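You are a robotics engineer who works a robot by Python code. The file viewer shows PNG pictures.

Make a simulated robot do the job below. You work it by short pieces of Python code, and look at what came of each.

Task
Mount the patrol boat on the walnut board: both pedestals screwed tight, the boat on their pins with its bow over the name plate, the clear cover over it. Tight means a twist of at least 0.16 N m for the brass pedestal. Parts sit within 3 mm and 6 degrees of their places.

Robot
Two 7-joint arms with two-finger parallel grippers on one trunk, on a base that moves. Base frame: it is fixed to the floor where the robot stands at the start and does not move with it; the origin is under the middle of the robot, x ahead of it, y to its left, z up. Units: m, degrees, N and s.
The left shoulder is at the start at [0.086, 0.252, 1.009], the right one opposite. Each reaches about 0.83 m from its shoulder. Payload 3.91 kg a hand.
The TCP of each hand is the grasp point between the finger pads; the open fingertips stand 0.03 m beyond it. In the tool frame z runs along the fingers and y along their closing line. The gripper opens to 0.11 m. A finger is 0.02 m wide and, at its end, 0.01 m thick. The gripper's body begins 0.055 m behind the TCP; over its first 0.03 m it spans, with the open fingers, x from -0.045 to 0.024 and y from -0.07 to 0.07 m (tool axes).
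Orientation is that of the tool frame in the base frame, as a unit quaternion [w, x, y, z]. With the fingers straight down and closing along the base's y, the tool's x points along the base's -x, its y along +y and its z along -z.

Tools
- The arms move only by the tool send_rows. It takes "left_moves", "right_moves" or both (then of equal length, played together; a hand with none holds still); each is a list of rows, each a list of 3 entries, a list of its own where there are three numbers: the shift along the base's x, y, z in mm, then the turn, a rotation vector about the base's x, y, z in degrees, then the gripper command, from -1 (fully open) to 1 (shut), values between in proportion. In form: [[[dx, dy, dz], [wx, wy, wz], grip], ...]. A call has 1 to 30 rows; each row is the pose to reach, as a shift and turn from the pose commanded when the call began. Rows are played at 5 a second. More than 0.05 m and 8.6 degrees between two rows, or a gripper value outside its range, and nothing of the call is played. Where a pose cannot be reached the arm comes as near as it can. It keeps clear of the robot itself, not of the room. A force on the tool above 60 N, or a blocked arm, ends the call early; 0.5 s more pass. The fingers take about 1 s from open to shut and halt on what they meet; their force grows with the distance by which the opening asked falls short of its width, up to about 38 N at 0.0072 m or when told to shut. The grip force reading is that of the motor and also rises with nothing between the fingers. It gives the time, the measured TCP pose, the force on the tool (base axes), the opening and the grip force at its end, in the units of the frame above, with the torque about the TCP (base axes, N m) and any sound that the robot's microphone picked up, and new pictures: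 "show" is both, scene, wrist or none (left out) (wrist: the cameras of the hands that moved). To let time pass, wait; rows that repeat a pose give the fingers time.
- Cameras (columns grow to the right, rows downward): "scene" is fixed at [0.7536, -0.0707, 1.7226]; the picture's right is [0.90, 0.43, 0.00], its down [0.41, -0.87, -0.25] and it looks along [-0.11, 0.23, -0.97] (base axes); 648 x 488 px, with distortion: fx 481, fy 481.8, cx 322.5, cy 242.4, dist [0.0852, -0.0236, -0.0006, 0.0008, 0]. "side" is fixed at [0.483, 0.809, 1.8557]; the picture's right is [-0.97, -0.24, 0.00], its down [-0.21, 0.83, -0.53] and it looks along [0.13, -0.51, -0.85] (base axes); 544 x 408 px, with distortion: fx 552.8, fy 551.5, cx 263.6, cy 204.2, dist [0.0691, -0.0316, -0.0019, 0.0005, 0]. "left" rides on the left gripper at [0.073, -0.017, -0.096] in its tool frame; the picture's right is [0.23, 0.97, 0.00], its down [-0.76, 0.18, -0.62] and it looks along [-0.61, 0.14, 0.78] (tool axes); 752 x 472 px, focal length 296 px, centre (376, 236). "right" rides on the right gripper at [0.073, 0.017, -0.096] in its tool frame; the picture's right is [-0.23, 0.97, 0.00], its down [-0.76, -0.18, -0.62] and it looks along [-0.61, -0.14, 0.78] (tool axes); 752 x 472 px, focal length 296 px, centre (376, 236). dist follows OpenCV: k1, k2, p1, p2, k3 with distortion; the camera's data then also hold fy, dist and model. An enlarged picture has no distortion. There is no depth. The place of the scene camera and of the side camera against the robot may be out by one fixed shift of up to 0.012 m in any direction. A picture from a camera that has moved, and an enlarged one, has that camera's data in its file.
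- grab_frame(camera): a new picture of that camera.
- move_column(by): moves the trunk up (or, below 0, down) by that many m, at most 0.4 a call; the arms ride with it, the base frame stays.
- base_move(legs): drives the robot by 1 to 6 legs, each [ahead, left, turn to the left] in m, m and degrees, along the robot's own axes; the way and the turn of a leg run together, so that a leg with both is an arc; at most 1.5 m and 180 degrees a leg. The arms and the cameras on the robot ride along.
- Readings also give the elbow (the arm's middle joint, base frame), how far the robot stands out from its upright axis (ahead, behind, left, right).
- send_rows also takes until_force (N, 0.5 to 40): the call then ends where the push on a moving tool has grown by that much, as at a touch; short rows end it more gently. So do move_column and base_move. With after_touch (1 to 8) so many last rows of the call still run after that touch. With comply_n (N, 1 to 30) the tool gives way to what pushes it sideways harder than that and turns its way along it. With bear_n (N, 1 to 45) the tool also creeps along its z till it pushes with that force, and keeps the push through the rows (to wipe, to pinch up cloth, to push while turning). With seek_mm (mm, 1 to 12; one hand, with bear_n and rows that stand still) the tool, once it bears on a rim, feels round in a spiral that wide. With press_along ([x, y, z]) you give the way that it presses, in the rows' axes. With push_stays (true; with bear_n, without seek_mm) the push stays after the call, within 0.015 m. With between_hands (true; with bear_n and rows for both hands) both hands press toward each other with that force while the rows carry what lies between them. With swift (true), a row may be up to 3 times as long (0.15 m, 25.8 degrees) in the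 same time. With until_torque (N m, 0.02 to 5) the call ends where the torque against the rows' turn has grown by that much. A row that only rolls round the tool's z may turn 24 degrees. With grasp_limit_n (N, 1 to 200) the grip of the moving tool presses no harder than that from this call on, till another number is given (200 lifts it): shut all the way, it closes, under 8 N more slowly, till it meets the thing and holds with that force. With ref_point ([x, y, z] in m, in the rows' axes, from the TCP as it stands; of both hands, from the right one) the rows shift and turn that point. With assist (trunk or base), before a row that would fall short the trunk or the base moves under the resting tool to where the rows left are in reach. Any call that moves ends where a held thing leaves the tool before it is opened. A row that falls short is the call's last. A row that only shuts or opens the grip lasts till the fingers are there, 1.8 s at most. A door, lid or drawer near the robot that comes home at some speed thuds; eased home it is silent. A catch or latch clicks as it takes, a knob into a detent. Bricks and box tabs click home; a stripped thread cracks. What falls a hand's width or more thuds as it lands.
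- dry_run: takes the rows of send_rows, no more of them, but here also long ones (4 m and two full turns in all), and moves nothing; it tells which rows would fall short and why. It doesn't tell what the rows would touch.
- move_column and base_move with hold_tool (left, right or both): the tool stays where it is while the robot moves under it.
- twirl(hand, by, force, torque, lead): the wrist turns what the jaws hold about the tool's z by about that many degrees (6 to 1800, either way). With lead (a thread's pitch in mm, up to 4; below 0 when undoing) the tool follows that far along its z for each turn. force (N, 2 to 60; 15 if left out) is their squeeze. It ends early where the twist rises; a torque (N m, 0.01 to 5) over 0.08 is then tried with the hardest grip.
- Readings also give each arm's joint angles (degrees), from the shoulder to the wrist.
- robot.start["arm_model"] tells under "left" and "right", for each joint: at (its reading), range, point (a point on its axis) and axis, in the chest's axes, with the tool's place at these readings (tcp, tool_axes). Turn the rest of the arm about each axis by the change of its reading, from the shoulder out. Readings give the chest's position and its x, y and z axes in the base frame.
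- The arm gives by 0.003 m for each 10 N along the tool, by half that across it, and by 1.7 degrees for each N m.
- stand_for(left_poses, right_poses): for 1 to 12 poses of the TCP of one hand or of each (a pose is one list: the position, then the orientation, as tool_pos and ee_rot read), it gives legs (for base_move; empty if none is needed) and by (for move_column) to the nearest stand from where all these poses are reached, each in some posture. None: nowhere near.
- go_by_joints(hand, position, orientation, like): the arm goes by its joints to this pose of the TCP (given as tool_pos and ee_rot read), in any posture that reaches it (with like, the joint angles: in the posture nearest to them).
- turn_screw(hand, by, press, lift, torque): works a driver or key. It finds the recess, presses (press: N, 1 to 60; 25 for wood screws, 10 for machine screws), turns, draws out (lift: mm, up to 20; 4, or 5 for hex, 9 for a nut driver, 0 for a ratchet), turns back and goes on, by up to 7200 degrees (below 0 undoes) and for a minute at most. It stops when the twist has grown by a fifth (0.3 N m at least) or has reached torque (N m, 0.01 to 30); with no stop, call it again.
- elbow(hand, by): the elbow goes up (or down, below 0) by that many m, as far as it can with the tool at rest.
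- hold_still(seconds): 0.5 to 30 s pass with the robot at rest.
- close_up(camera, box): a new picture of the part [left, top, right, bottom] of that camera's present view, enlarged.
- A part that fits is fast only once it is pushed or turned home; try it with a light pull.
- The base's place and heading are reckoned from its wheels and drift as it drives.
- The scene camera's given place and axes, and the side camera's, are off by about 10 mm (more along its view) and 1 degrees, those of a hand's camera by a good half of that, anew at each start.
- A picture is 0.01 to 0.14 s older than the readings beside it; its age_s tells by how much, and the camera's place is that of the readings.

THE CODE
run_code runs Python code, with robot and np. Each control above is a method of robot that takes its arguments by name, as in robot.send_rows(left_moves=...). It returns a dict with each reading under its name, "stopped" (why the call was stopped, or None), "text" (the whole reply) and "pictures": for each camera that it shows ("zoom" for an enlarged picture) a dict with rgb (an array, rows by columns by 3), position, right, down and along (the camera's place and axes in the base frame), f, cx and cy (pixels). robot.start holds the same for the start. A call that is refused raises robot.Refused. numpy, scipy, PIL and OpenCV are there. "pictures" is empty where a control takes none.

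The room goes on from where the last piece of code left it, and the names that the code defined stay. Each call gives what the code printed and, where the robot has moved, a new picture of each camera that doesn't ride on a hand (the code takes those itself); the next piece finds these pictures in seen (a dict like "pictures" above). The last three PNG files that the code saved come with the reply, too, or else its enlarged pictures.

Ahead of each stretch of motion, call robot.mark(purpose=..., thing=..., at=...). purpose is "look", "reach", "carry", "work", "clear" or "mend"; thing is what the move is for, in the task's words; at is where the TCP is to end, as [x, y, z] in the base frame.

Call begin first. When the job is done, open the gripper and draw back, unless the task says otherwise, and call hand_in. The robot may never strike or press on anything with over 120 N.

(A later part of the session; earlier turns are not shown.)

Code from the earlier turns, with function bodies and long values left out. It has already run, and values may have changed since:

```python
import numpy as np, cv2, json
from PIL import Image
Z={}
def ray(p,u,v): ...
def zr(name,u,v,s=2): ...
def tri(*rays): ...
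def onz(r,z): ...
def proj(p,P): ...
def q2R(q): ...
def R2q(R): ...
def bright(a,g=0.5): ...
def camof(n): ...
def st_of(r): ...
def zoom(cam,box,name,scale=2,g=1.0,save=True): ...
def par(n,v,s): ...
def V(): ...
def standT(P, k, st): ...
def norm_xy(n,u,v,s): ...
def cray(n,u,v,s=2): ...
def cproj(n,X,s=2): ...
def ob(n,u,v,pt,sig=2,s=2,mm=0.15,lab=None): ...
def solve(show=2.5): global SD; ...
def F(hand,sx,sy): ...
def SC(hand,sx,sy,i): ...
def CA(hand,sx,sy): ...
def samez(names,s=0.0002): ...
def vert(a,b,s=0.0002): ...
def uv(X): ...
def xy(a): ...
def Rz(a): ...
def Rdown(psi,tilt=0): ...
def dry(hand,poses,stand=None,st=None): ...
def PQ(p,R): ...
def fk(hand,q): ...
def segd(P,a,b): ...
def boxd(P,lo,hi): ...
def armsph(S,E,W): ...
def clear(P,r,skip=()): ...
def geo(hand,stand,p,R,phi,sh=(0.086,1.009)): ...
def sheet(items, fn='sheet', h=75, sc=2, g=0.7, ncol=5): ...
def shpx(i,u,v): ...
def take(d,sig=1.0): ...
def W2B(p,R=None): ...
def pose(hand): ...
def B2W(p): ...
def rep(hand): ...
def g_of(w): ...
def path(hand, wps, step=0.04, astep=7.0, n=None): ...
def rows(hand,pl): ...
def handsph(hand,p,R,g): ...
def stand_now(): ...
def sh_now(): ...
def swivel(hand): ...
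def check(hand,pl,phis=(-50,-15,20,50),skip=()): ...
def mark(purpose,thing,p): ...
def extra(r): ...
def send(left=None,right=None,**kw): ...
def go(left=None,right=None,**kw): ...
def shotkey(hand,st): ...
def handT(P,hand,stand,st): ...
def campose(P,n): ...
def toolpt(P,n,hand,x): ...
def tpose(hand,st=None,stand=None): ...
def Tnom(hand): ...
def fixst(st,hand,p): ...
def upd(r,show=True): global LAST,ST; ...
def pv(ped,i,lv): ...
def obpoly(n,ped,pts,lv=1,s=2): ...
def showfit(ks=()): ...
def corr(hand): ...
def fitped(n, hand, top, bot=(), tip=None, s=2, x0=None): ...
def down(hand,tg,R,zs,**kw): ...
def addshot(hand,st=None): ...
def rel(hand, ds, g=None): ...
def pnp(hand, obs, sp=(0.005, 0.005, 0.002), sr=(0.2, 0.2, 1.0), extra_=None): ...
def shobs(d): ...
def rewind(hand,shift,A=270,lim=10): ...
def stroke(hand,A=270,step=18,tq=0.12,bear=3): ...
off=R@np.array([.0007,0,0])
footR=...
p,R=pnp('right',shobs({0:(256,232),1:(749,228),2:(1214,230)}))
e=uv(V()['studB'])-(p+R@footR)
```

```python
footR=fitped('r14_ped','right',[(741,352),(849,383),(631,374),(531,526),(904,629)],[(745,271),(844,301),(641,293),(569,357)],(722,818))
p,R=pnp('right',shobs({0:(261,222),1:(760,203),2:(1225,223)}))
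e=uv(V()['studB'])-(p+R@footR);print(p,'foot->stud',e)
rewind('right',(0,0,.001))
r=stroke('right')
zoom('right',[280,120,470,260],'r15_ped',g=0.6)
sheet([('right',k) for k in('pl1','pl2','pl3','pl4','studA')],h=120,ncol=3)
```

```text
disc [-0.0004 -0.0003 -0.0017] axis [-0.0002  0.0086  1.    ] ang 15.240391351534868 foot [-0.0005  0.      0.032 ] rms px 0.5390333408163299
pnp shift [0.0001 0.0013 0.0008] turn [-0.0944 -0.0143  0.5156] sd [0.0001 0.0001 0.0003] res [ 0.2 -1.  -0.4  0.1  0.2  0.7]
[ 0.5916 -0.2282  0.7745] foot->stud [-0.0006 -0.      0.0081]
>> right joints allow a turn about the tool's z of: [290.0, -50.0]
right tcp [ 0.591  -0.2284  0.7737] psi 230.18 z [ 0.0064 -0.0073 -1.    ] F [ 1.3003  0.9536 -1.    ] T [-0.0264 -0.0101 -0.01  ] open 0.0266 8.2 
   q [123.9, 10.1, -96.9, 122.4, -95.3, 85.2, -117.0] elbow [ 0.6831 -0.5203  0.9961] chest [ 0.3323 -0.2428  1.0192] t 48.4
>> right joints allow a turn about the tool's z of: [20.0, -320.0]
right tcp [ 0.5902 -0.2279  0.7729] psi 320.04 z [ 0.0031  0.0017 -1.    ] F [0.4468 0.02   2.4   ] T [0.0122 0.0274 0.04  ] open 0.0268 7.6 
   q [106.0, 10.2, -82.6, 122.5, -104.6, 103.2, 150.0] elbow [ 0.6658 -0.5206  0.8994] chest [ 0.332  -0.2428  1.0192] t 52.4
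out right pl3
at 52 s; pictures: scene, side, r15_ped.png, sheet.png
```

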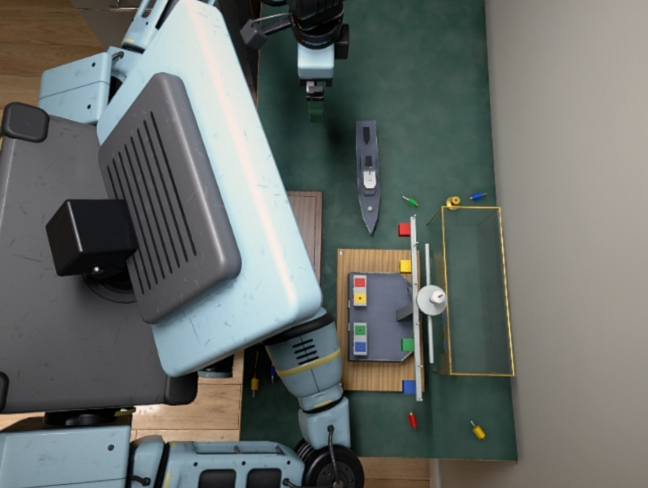

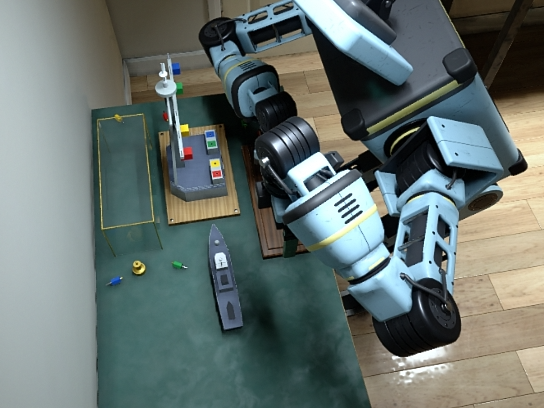

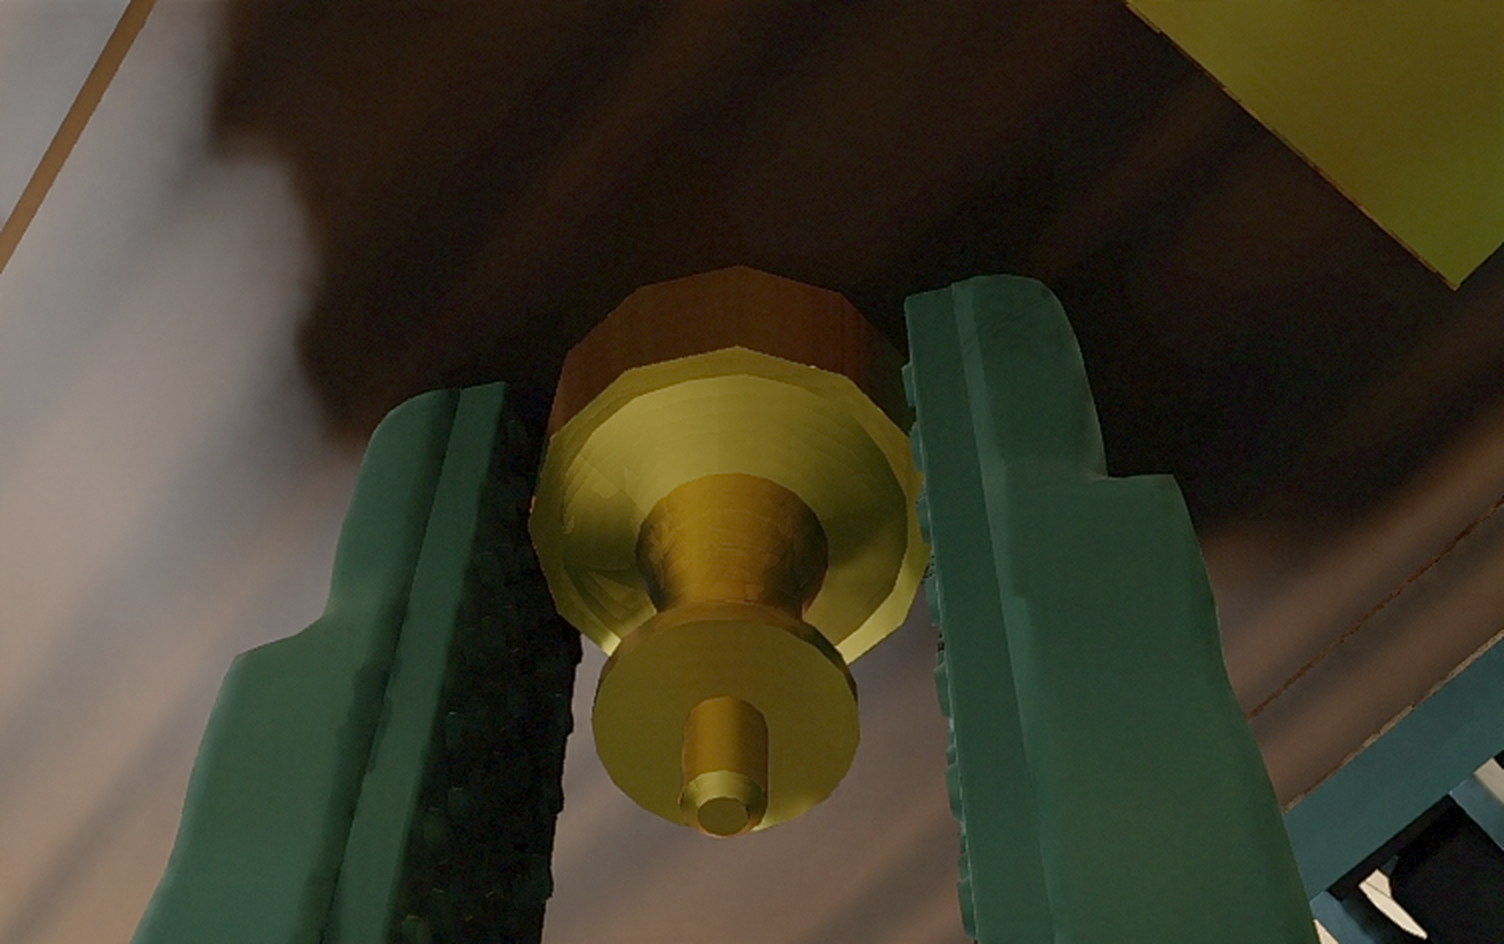

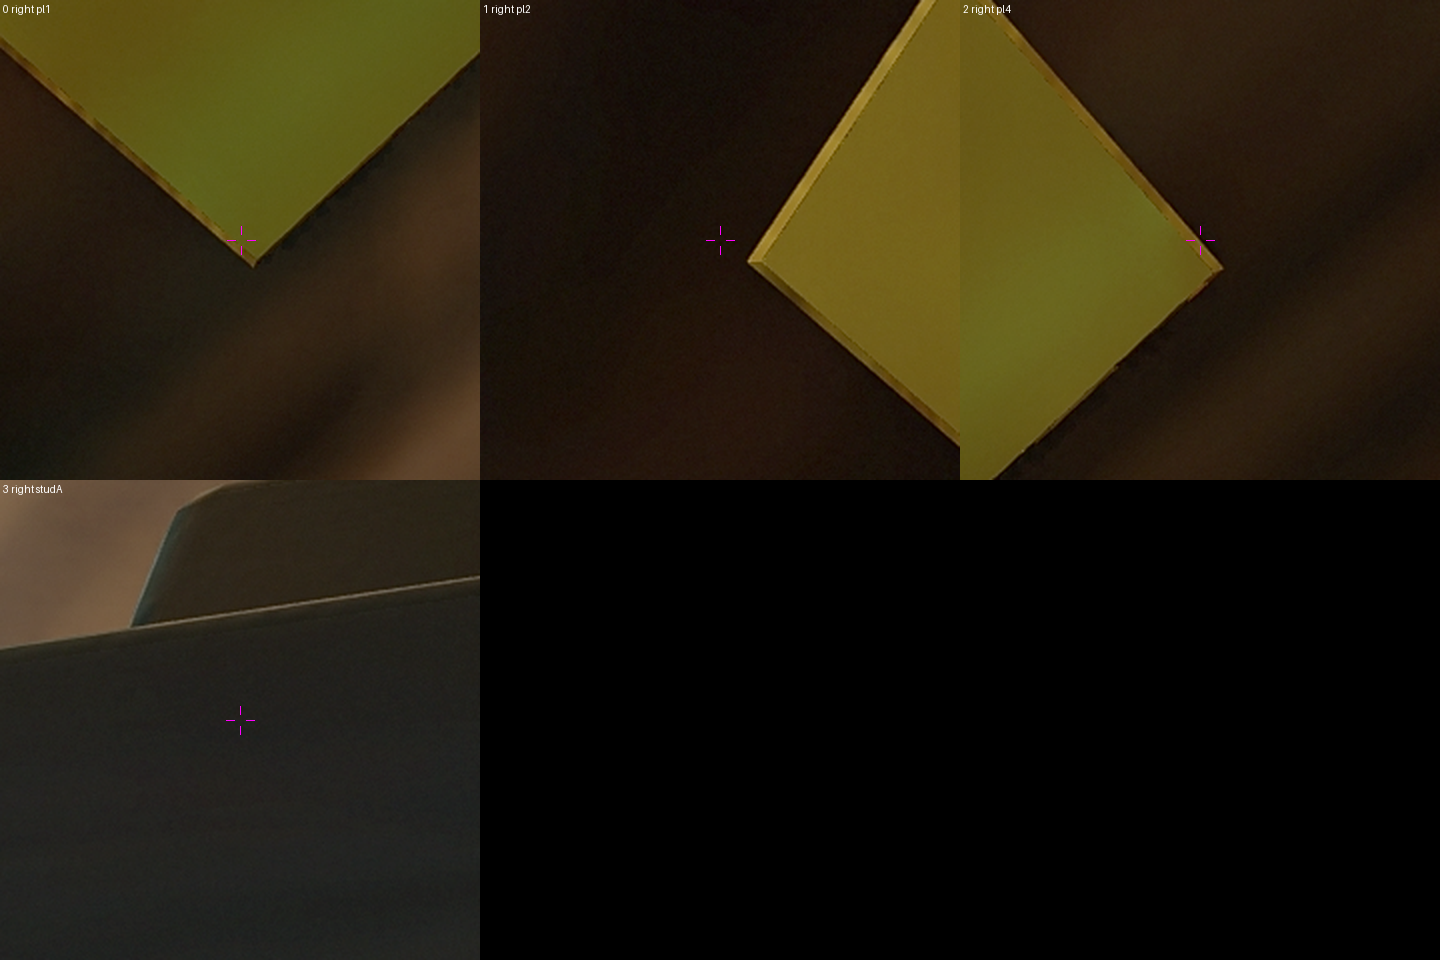

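```python
footR=fitped('r15_ped','right',[(738,346),(847,376),(627,369),(529,523),(904,624)],[(740,265),(841,293),(637,288),(566,352)],(722,816))
p,R=pnp('right',shobs({0:(255,262),1:(761,262),2:(1211,271)}))
e=uv(V()['studB'])-(p+R@footR);print(p,'foot->stud',e)
rewind('right',(0,0,.0012))
r=stroke('right',step=10,tq=0.1)
zoom('right',[280,120,470,260],'r16_ped',g=0.6)
sheet([('right',k) for k in('pl1','pl2','pl3','pl4','studA')],h=120,ncol=3)
```

```text
disc [ 0.0001 -0.0002 -0.0021] axis [0.0045 0.0059 1.    ] ang 14.773386577347944 foot [0.0003 0.     0.0316] rms px 0.5761313168254293
pnp shift [0.0011 0.     0.0006] turn [-0.1347 -0.0227  0.3888] sd [0.0001 0.0001 0.0003] res [ 0.2 -1.4 -0.5  0.2  0.4  1. ]
[ 0.5913 -0.2278  0.7734] foot->stud [-0.0006  0.0001  0.0088]
>> right joints allow a turn about the tool's z of: [290.0, -50.0]
right tcp [ 0.5907 -0.2277  0.7733] psi 230.18 z [ 0.0046 -0.0026 -1.    ] F [ 0.2027 -0.5281 -0.7   ] T [0.0081 0.0183 0.02  ] open 0.0267 11.0 
   q [123.3, 10.2, -96.8, 122.3, -95.7, 85.2, -117.1] elbow [ 0.6832 -0.5193  0.9917] chest [ 0.3306 -0.2424  1.0195] t 56.9
>> right joints allow a turn about the tool's z of: [20.0, -320.0]
right tcp [ 0.5906 -0.2281  0.7728] psi 319.92 z [ 0.0023  0.0041 -1.    ] F [ 0.5681 -0.6908  2.3   ] T [-0.0497  0.0112  0.04  ] open 0.0267 10.6 
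   q [104.3, 10.2, -81.6, 122.5, -105.7, 104.4, 149.3] elbow [ 0.6611 -0.522   0.895 ] chest [ 0.3304 -0.2424  1.0195] t 62.9
out right pl3
at 63 s; pictures: scene, side, r16_ped.png, sheet.png
```

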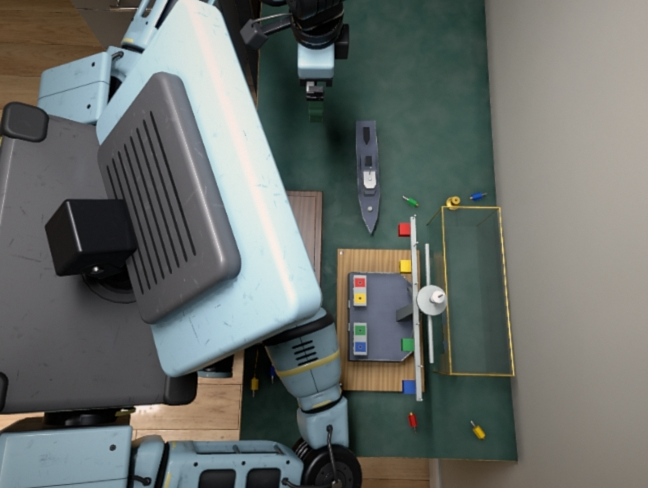

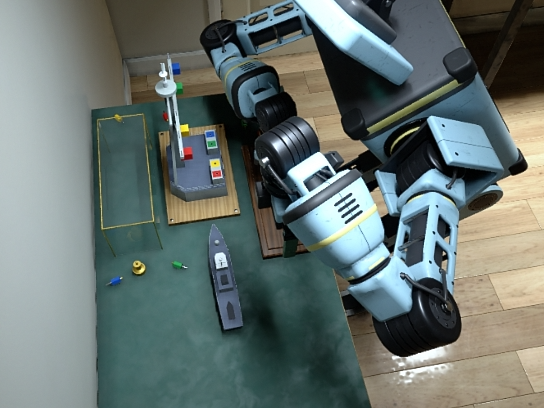

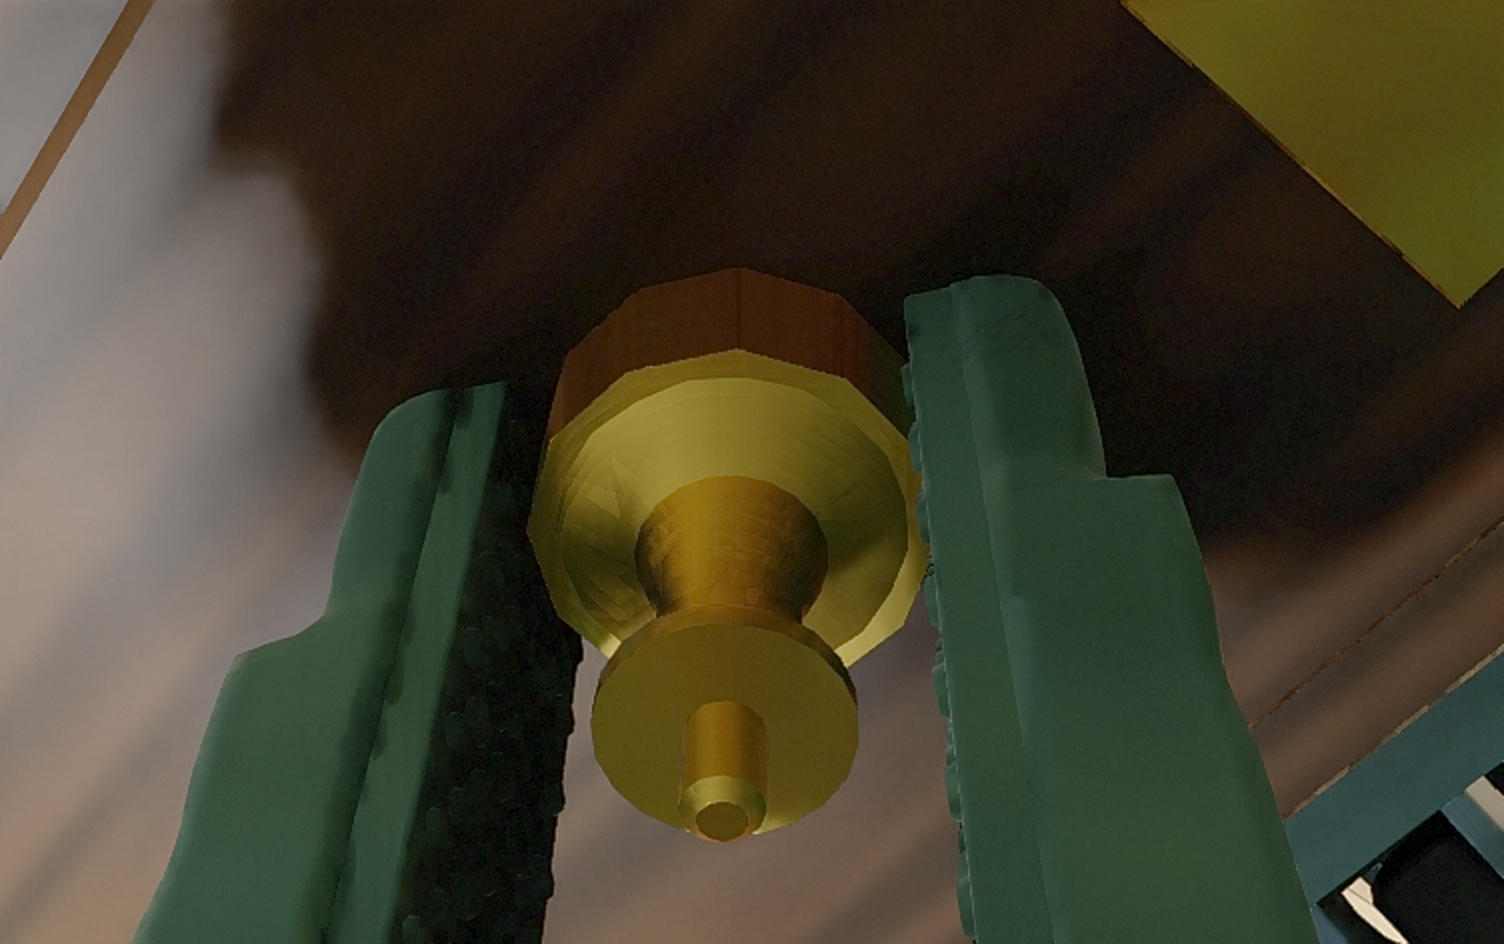

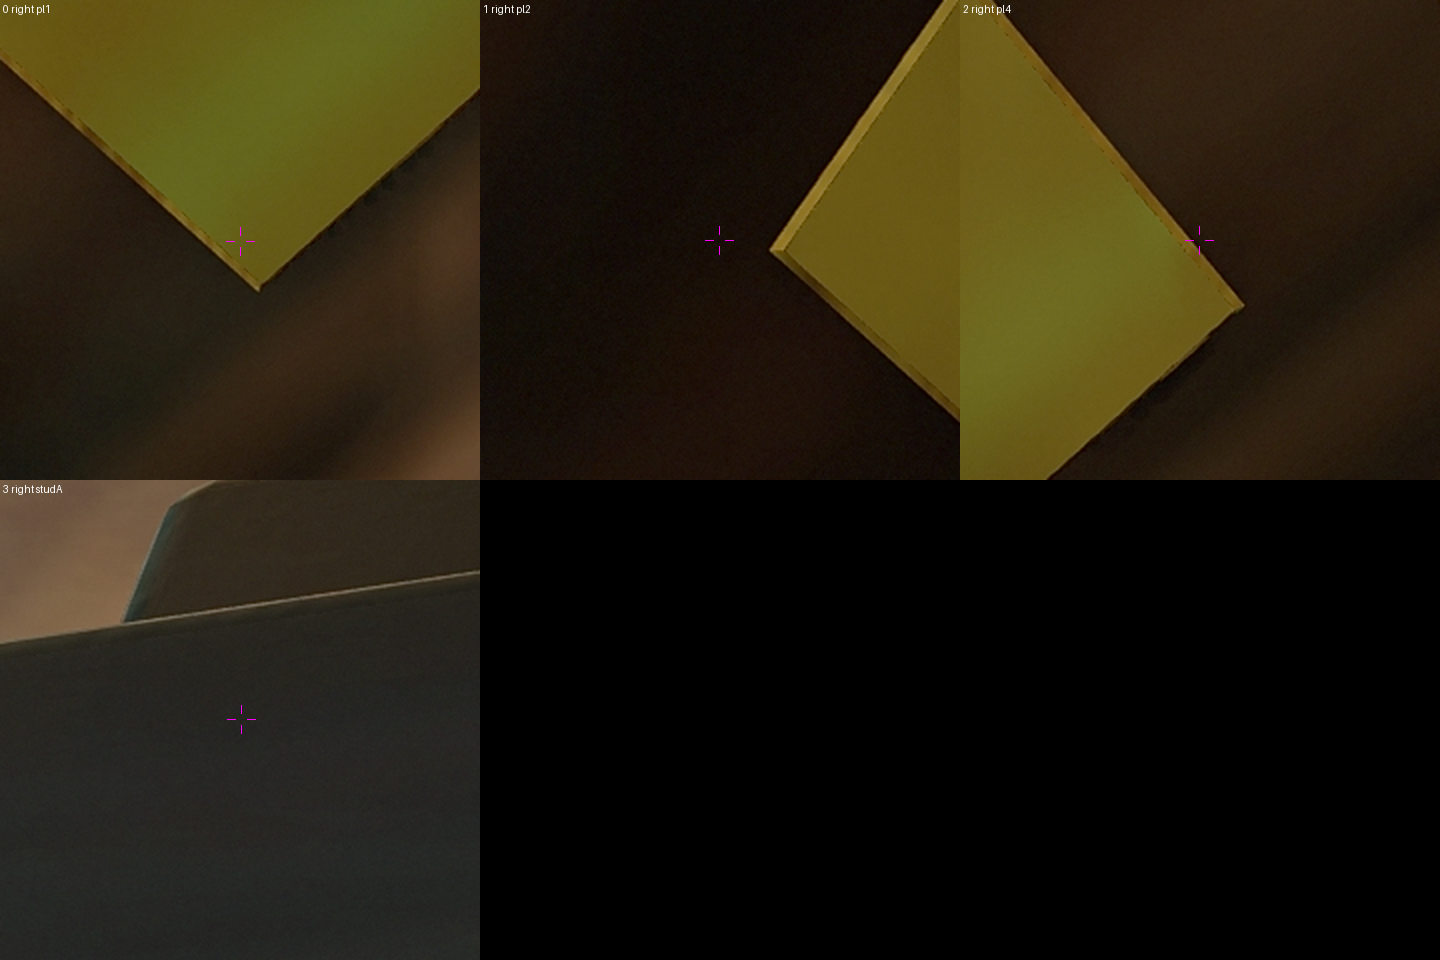

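```python
footR=fitped('r16_ped','right',[(737,349),(847,378),(626,371),(527,526),(904,627)],[(740,267),(842,294),(637,290),(565,354)],(722,821))
p,R=pnp('right',shobs({0:(260,286),1:(784,251),2:(1233,308)}))
e=uv(V()['studB'])-(p+R@footR);print(p,'foot->stud',e)
rewind('right',(0,0,.0016))
r=send(right=rel('right',[(0,0,0,-a) for a in np.arange(4,208,7)],1),bear_n=3,until_torque=0.1)
zoom('right',[280,120,470,260],'r17_ped',g=0.6)
zoom('right',None,'r17',g=0.6)
```

```text
disc [ 0.0003 -0.0001 -0.0027] axis [0.0049 0.0061 1.    ] ang 14.773841708976219 foot [0.0004 0.0001 0.0309] rms px 0.5343010973702008
pnp shift [ 0.0007  0.0003 -0.0005] turn [-0.0915 -0.0229  1.4754] sd [0.0001 0.0001 0.0003] res [ 0.5 -1.2 -0.5  0.1  0.1  0.9]
[ 0.5913 -0.2279  0.7723] foot->stud [-0.0007  0.0001  0.0092]
>> right joints allow a turn about the tool's z of: [290.0, -50.0]
right tcp [ 0.5909 -0.2288  0.7725] psi 230.47 z [ 0.0044 -0.0065 -1.    ] F [0.0006 0.9849 0.    ] T [-0.0152  0.0396 -0.03  ] open 0.0268 7.6 
   q [121.9, 10.3, -95.9, 122.3, -96.4, 86.7, -117.4] elbow [ 0.68   -0.5231  0.9879] chest [ 0.3305 -0.2423  1.021 ] t 67.2
>> right joints allow a turn about the tool's z of: [220.0, -120.0]
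>> stopped in row 12 (right hand): the torque grew by the amount asked; the commanded pose is now the measured one
STOPPED stopped in row 12 (right hand): the torque grew by the amount asked; the commanded pose is now the measured one
right tcp [ 0.5913 -0.2284  0.7728] psi 159.60 z [-0.0021 -0.0057 -1.    ] F [0.4874 0.1114 0.5   ] T [ 0.068  -0.0193 -0.07  ] open 0.0266 7.6 
   q [117.8, 10.6, -92.6, 122.0, -98.0, 90.7, -47.5] elbow [ 0.6773 -0.52    0.9664] chest [ 0.3306 -0.2423  1.0209] t 70.1
at 70 s; pictures: scene, side, r17_ped.png, r17.png
```

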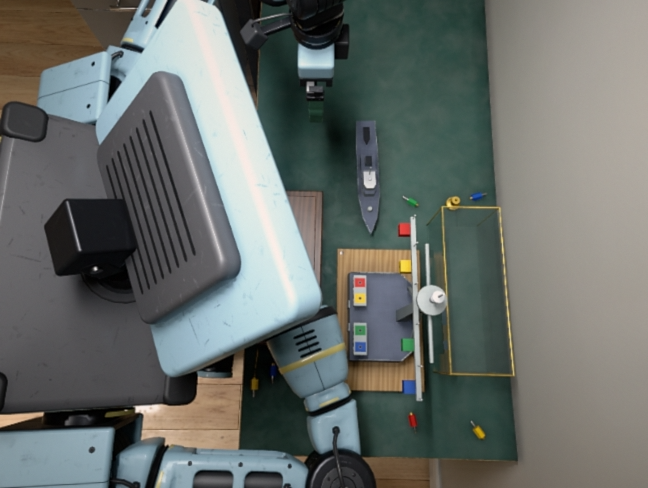

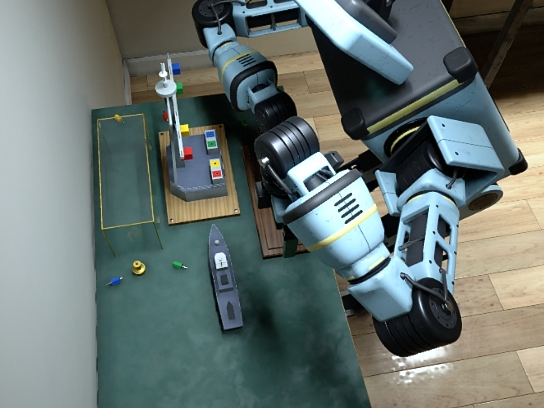

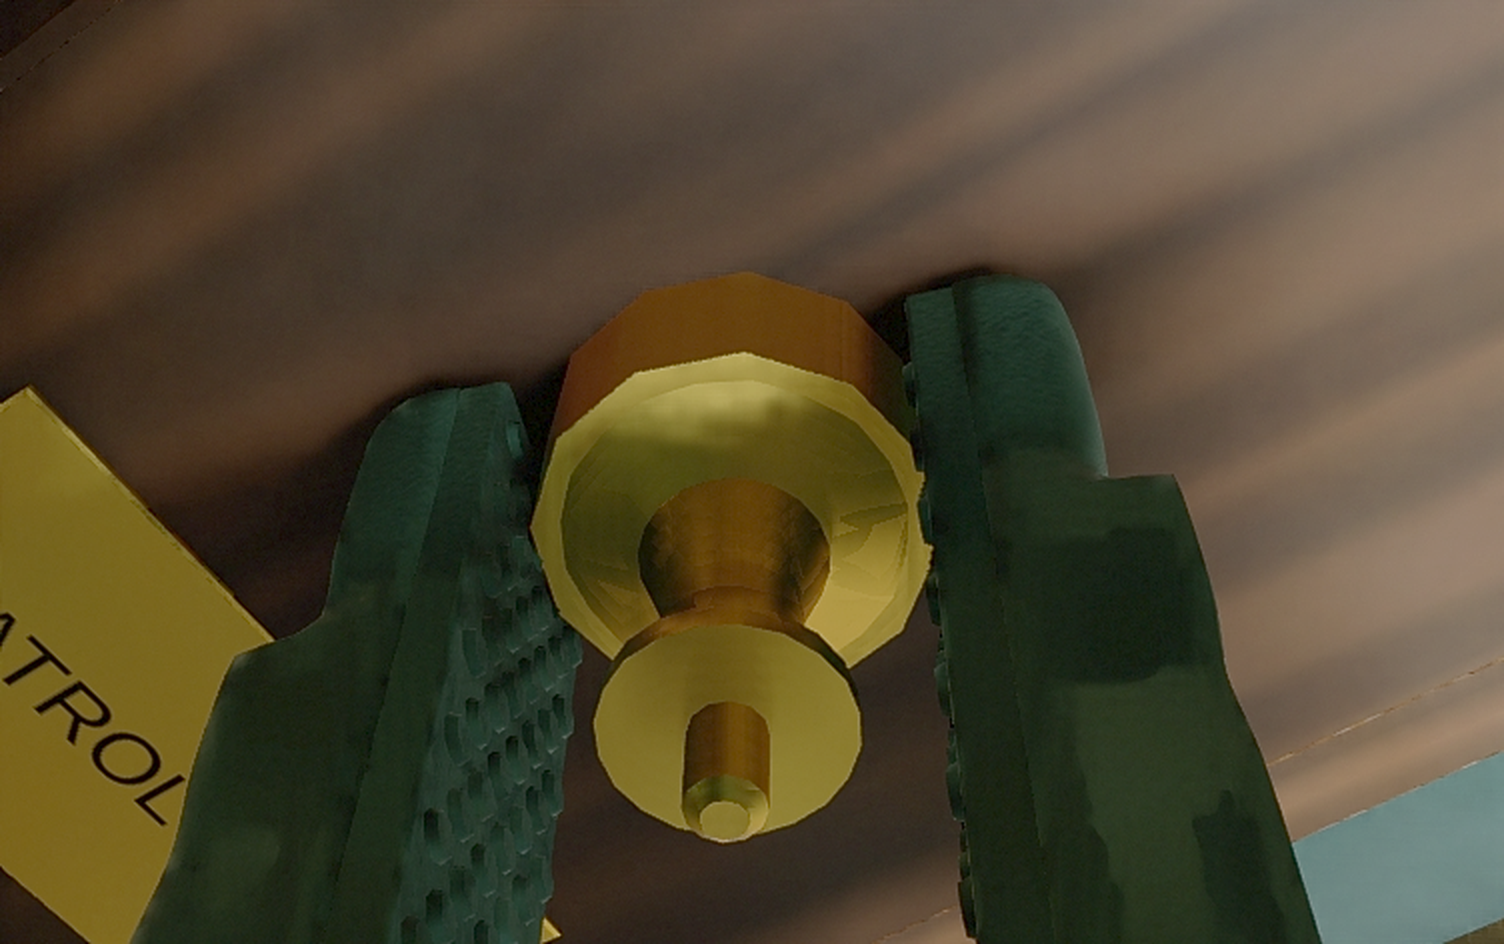

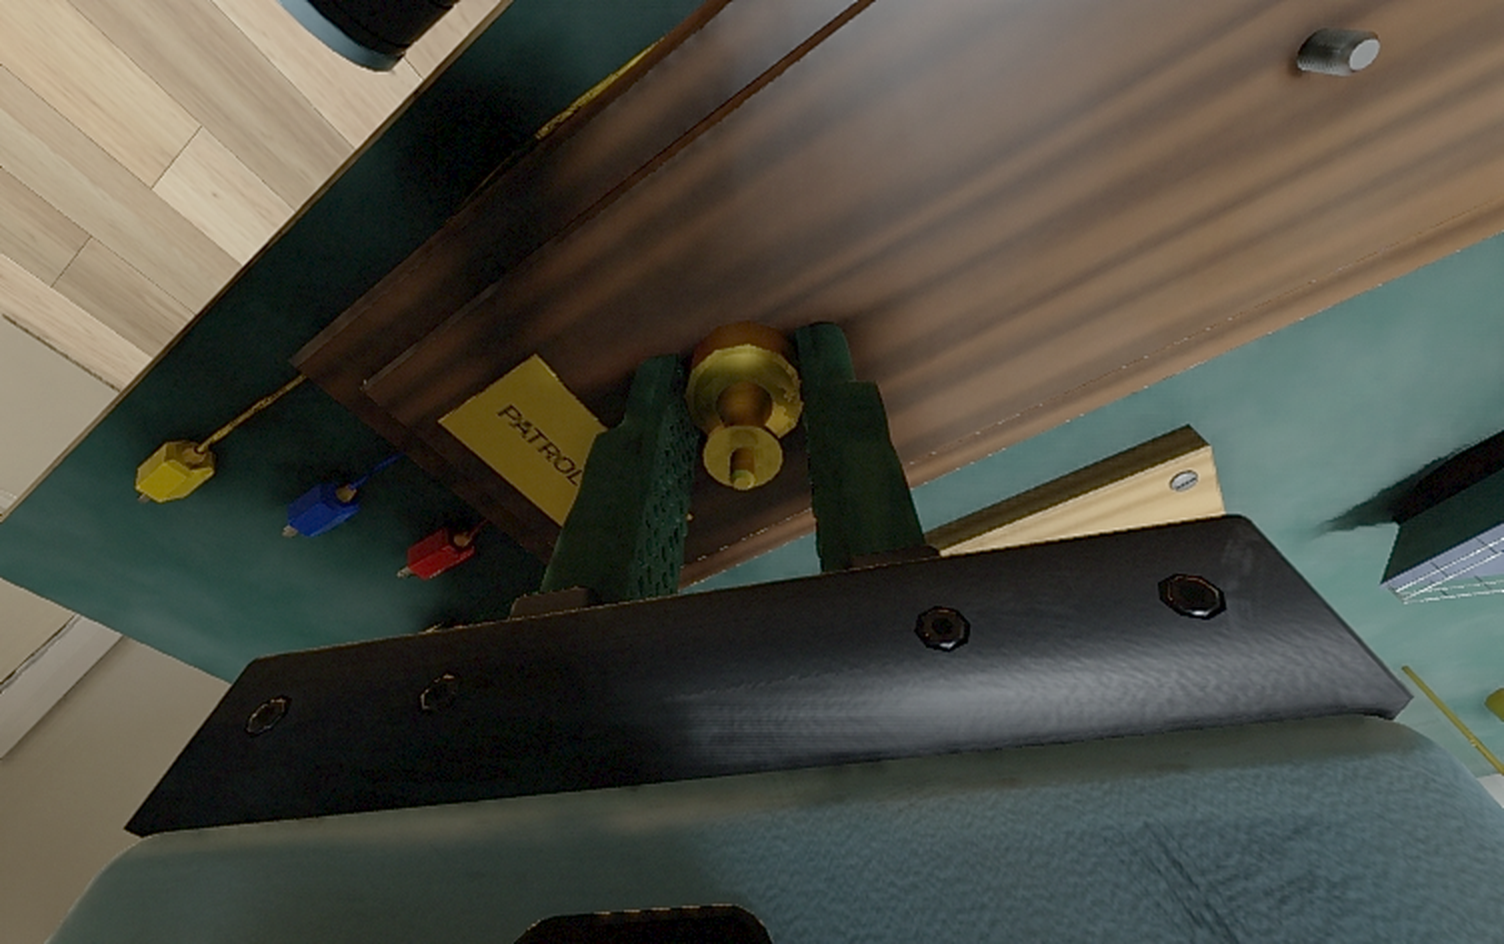

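```python
zoom('scene',[280,180,350,232],'s_bc0',save=False)
r=send(right=rel('right',[(0,0,0,-a) for a in(0,1,2,3,4,5,6)],1),bear_n=6,until_torque=0.33,grasp_limit_n=22)
zoom('right',[280,120,470,260],'r18_ped',g=0.6)
zoom('right',None,'r18',g=0.6)
zoom('scene',[280,180,350,232],'s_bc1',save=False)
Image.fromarray(np.hstack([Z['s_bc0']['rgb'],Z['s_bc1']['rgb']])).save('cmp.png')
```

```text
>> right joints allow a turn about the tool's z of: [220.0, -130.0]
right tcp [ 0.59   -0.2287  0.7728] psi 154.15 z [-0.0003 -0.0022 -1.    ] F [-0.5494 -1.7257  5.    ] T [-0.0355 -0.0061  0.23  ] open 0.0262 21.2 
   q [117.5, 10.7, -92.4, 122.2, -98.4, 91.0, -42.0] elbow [ 0.6817 -0.5206  0.9618] chest [ 0.3304 -0.2424  1.021 ] t 72.8
at 73 s; pictures: scene, side, r18_ped.png, r18.png, cmp.png
```

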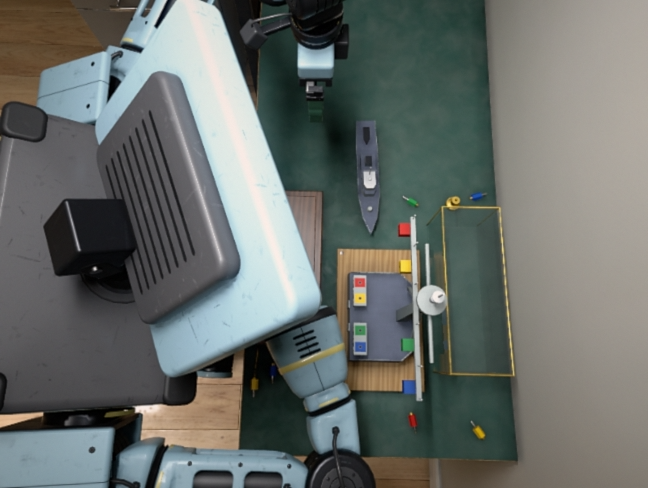

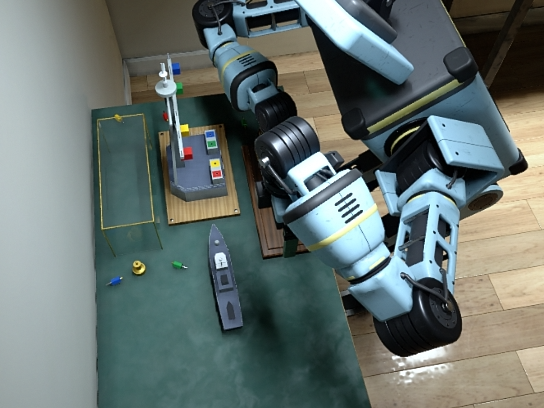

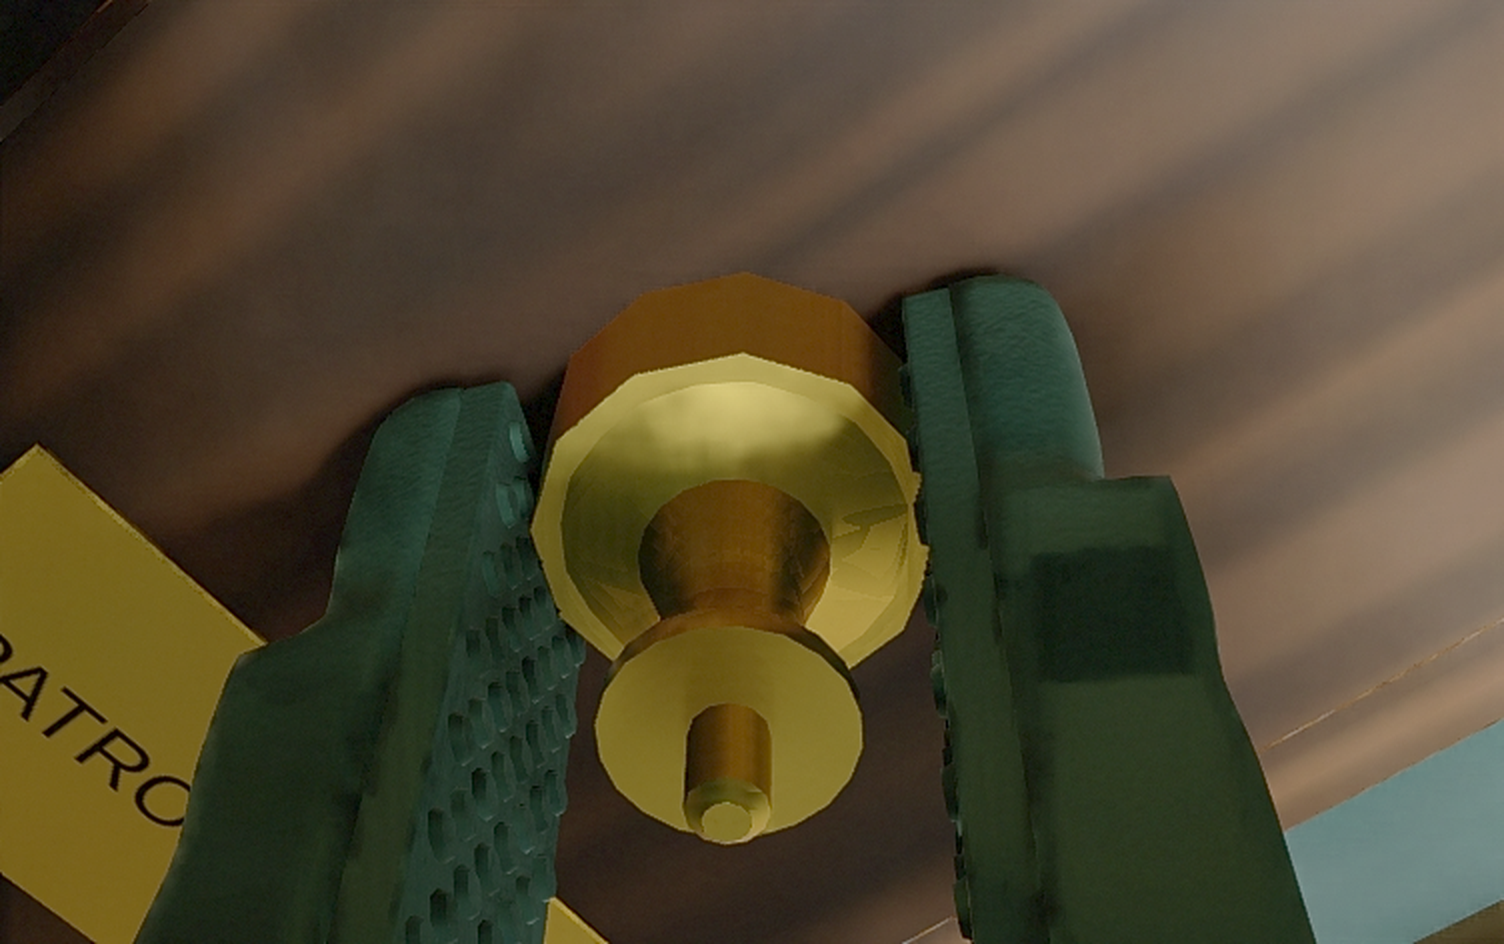

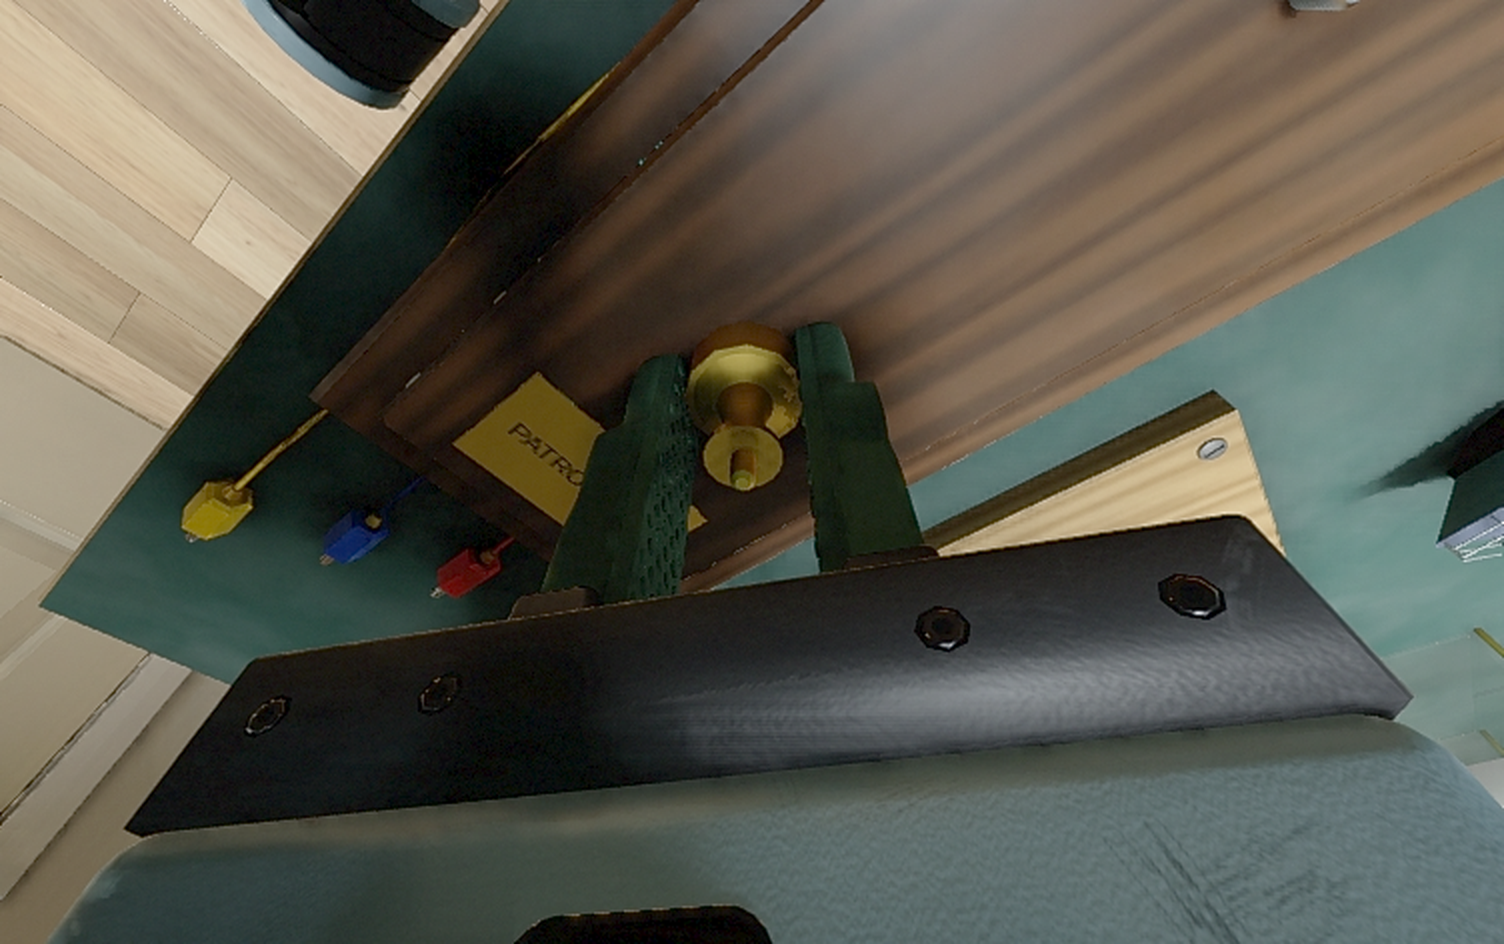

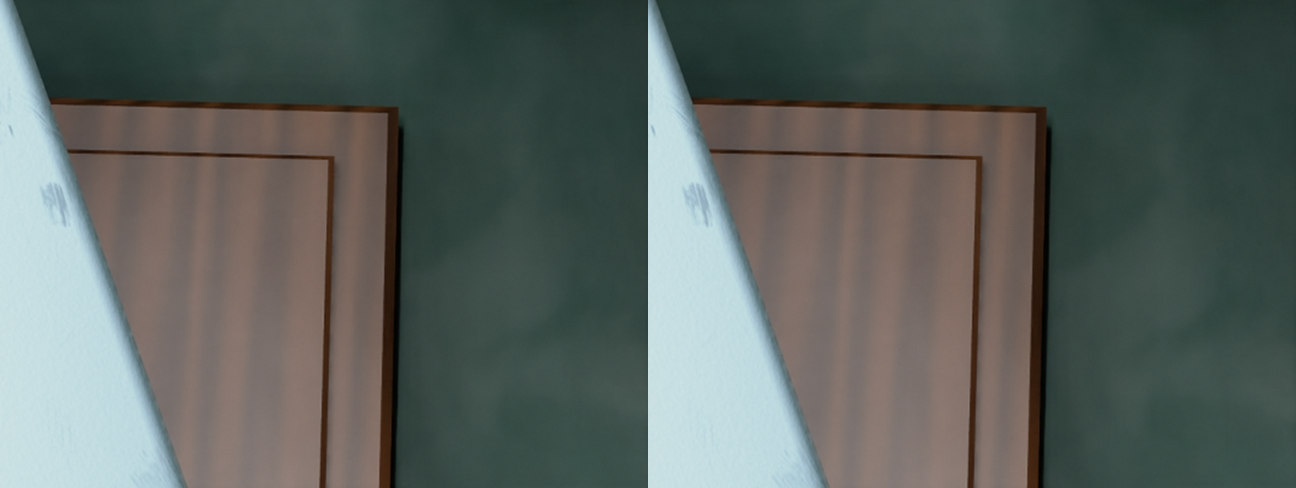

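```python
r=send(right=rel('right',[(0,0,0,-a) for a in(.75,1.5)],1),until_torque=0.15)
zoom('right',[280,120,470,260],'r19_ped',g=0.6)
```

```text
>> right joints allow a turn about the tool's z of: [220.0, -130.0]
right tcp [ 0.5916 -0.2281  0.772 ] psi 152.70 z [-0.0049 -0.0025 -1.    ] F [ 0.9849 -0.0006  4.1   ] T [-0.0071 -0.0406  0.22  ] open 0.0263 21.5 
   q [117.3, 10.8, -92.2, 122.0, -98.2, 91.0, -40.8] elbow [ 0.6768 -0.5261  0.9647] chest [ 0.3304 -0.2424  1.021 ] t 73.4
at 73 s; pictures: scene, side, r19_ped.png
```

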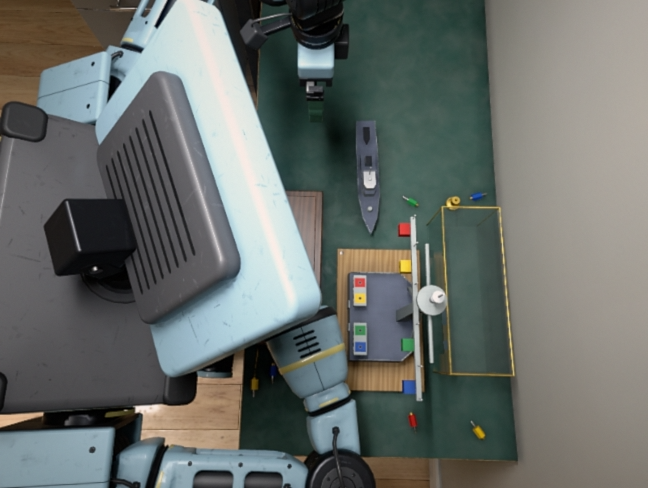

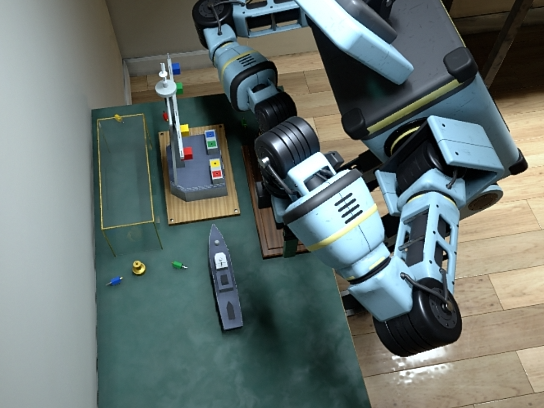

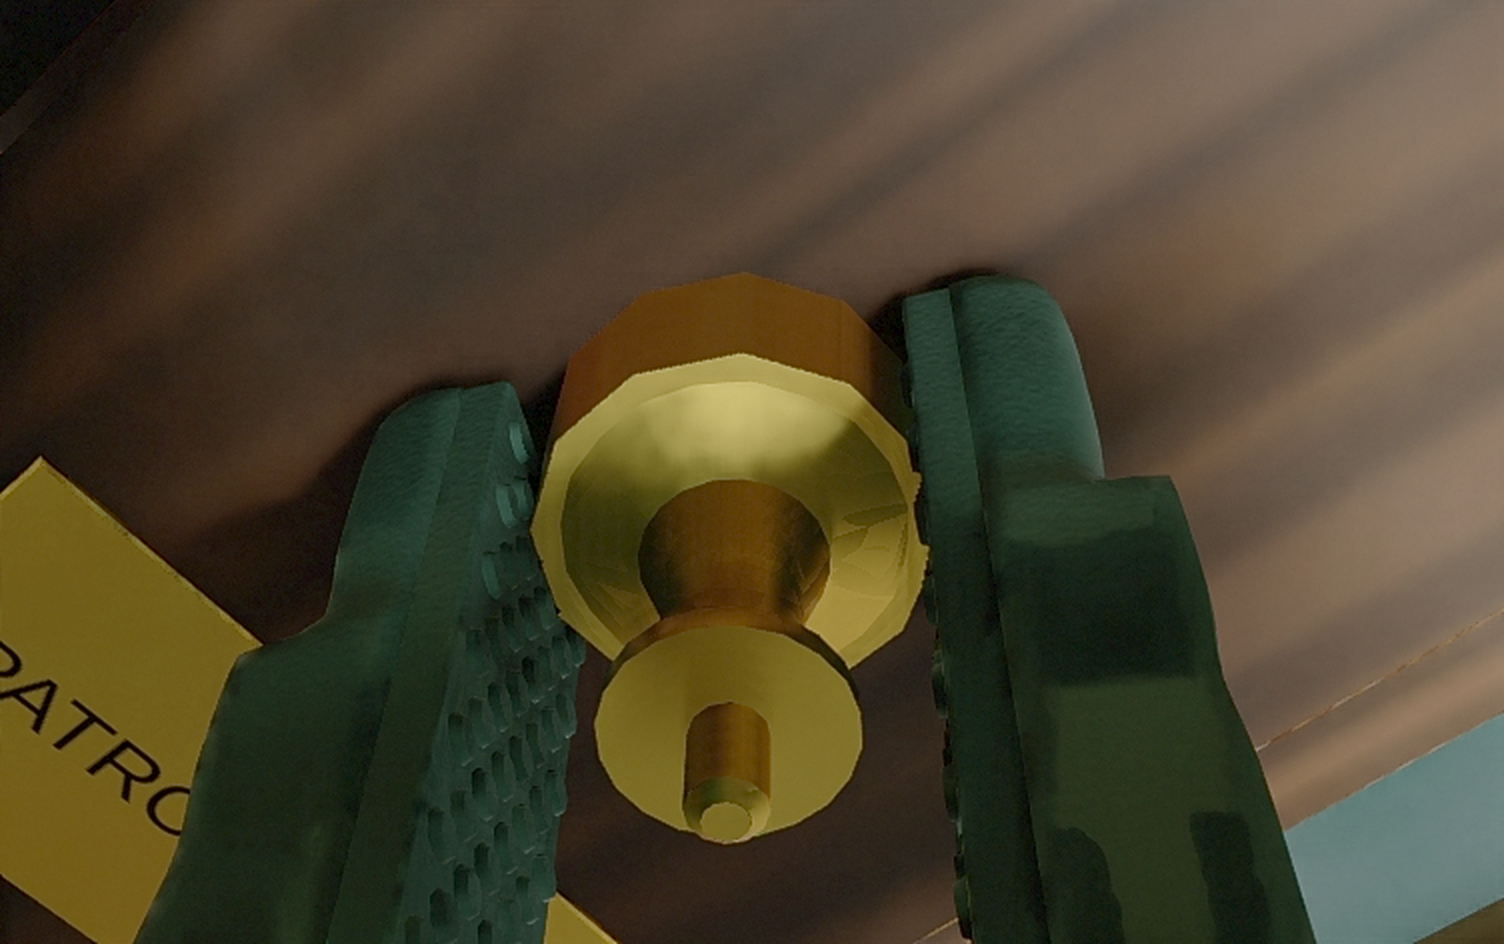

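```python
r=send(right=rel('right',[(0,0,0,-a) for a in(1,2,3)],1),until_torque=0.15)
```

```text
>> right joints allow a turn about the tool's z of: [210.0, -130.0]
right tcp [ 0.5914 -0.228   0.7715] psi 149.99 z [-0.0045 -0.0003 -1.    ] F [-0.1934 -0.6802  3.8   ] T [-0.0233  0.0213  0.23  ] open 0.0262 20.8 
   q [117.1, 10.8, -92.1, 122.1, -98.4, 91.1, -38.0] elbow [ 0.6772 -0.5254  0.9618] chest [ 0.3304 -0.2424  1.021 ] t 74.1
at 74 s; pictures: scene, side
```

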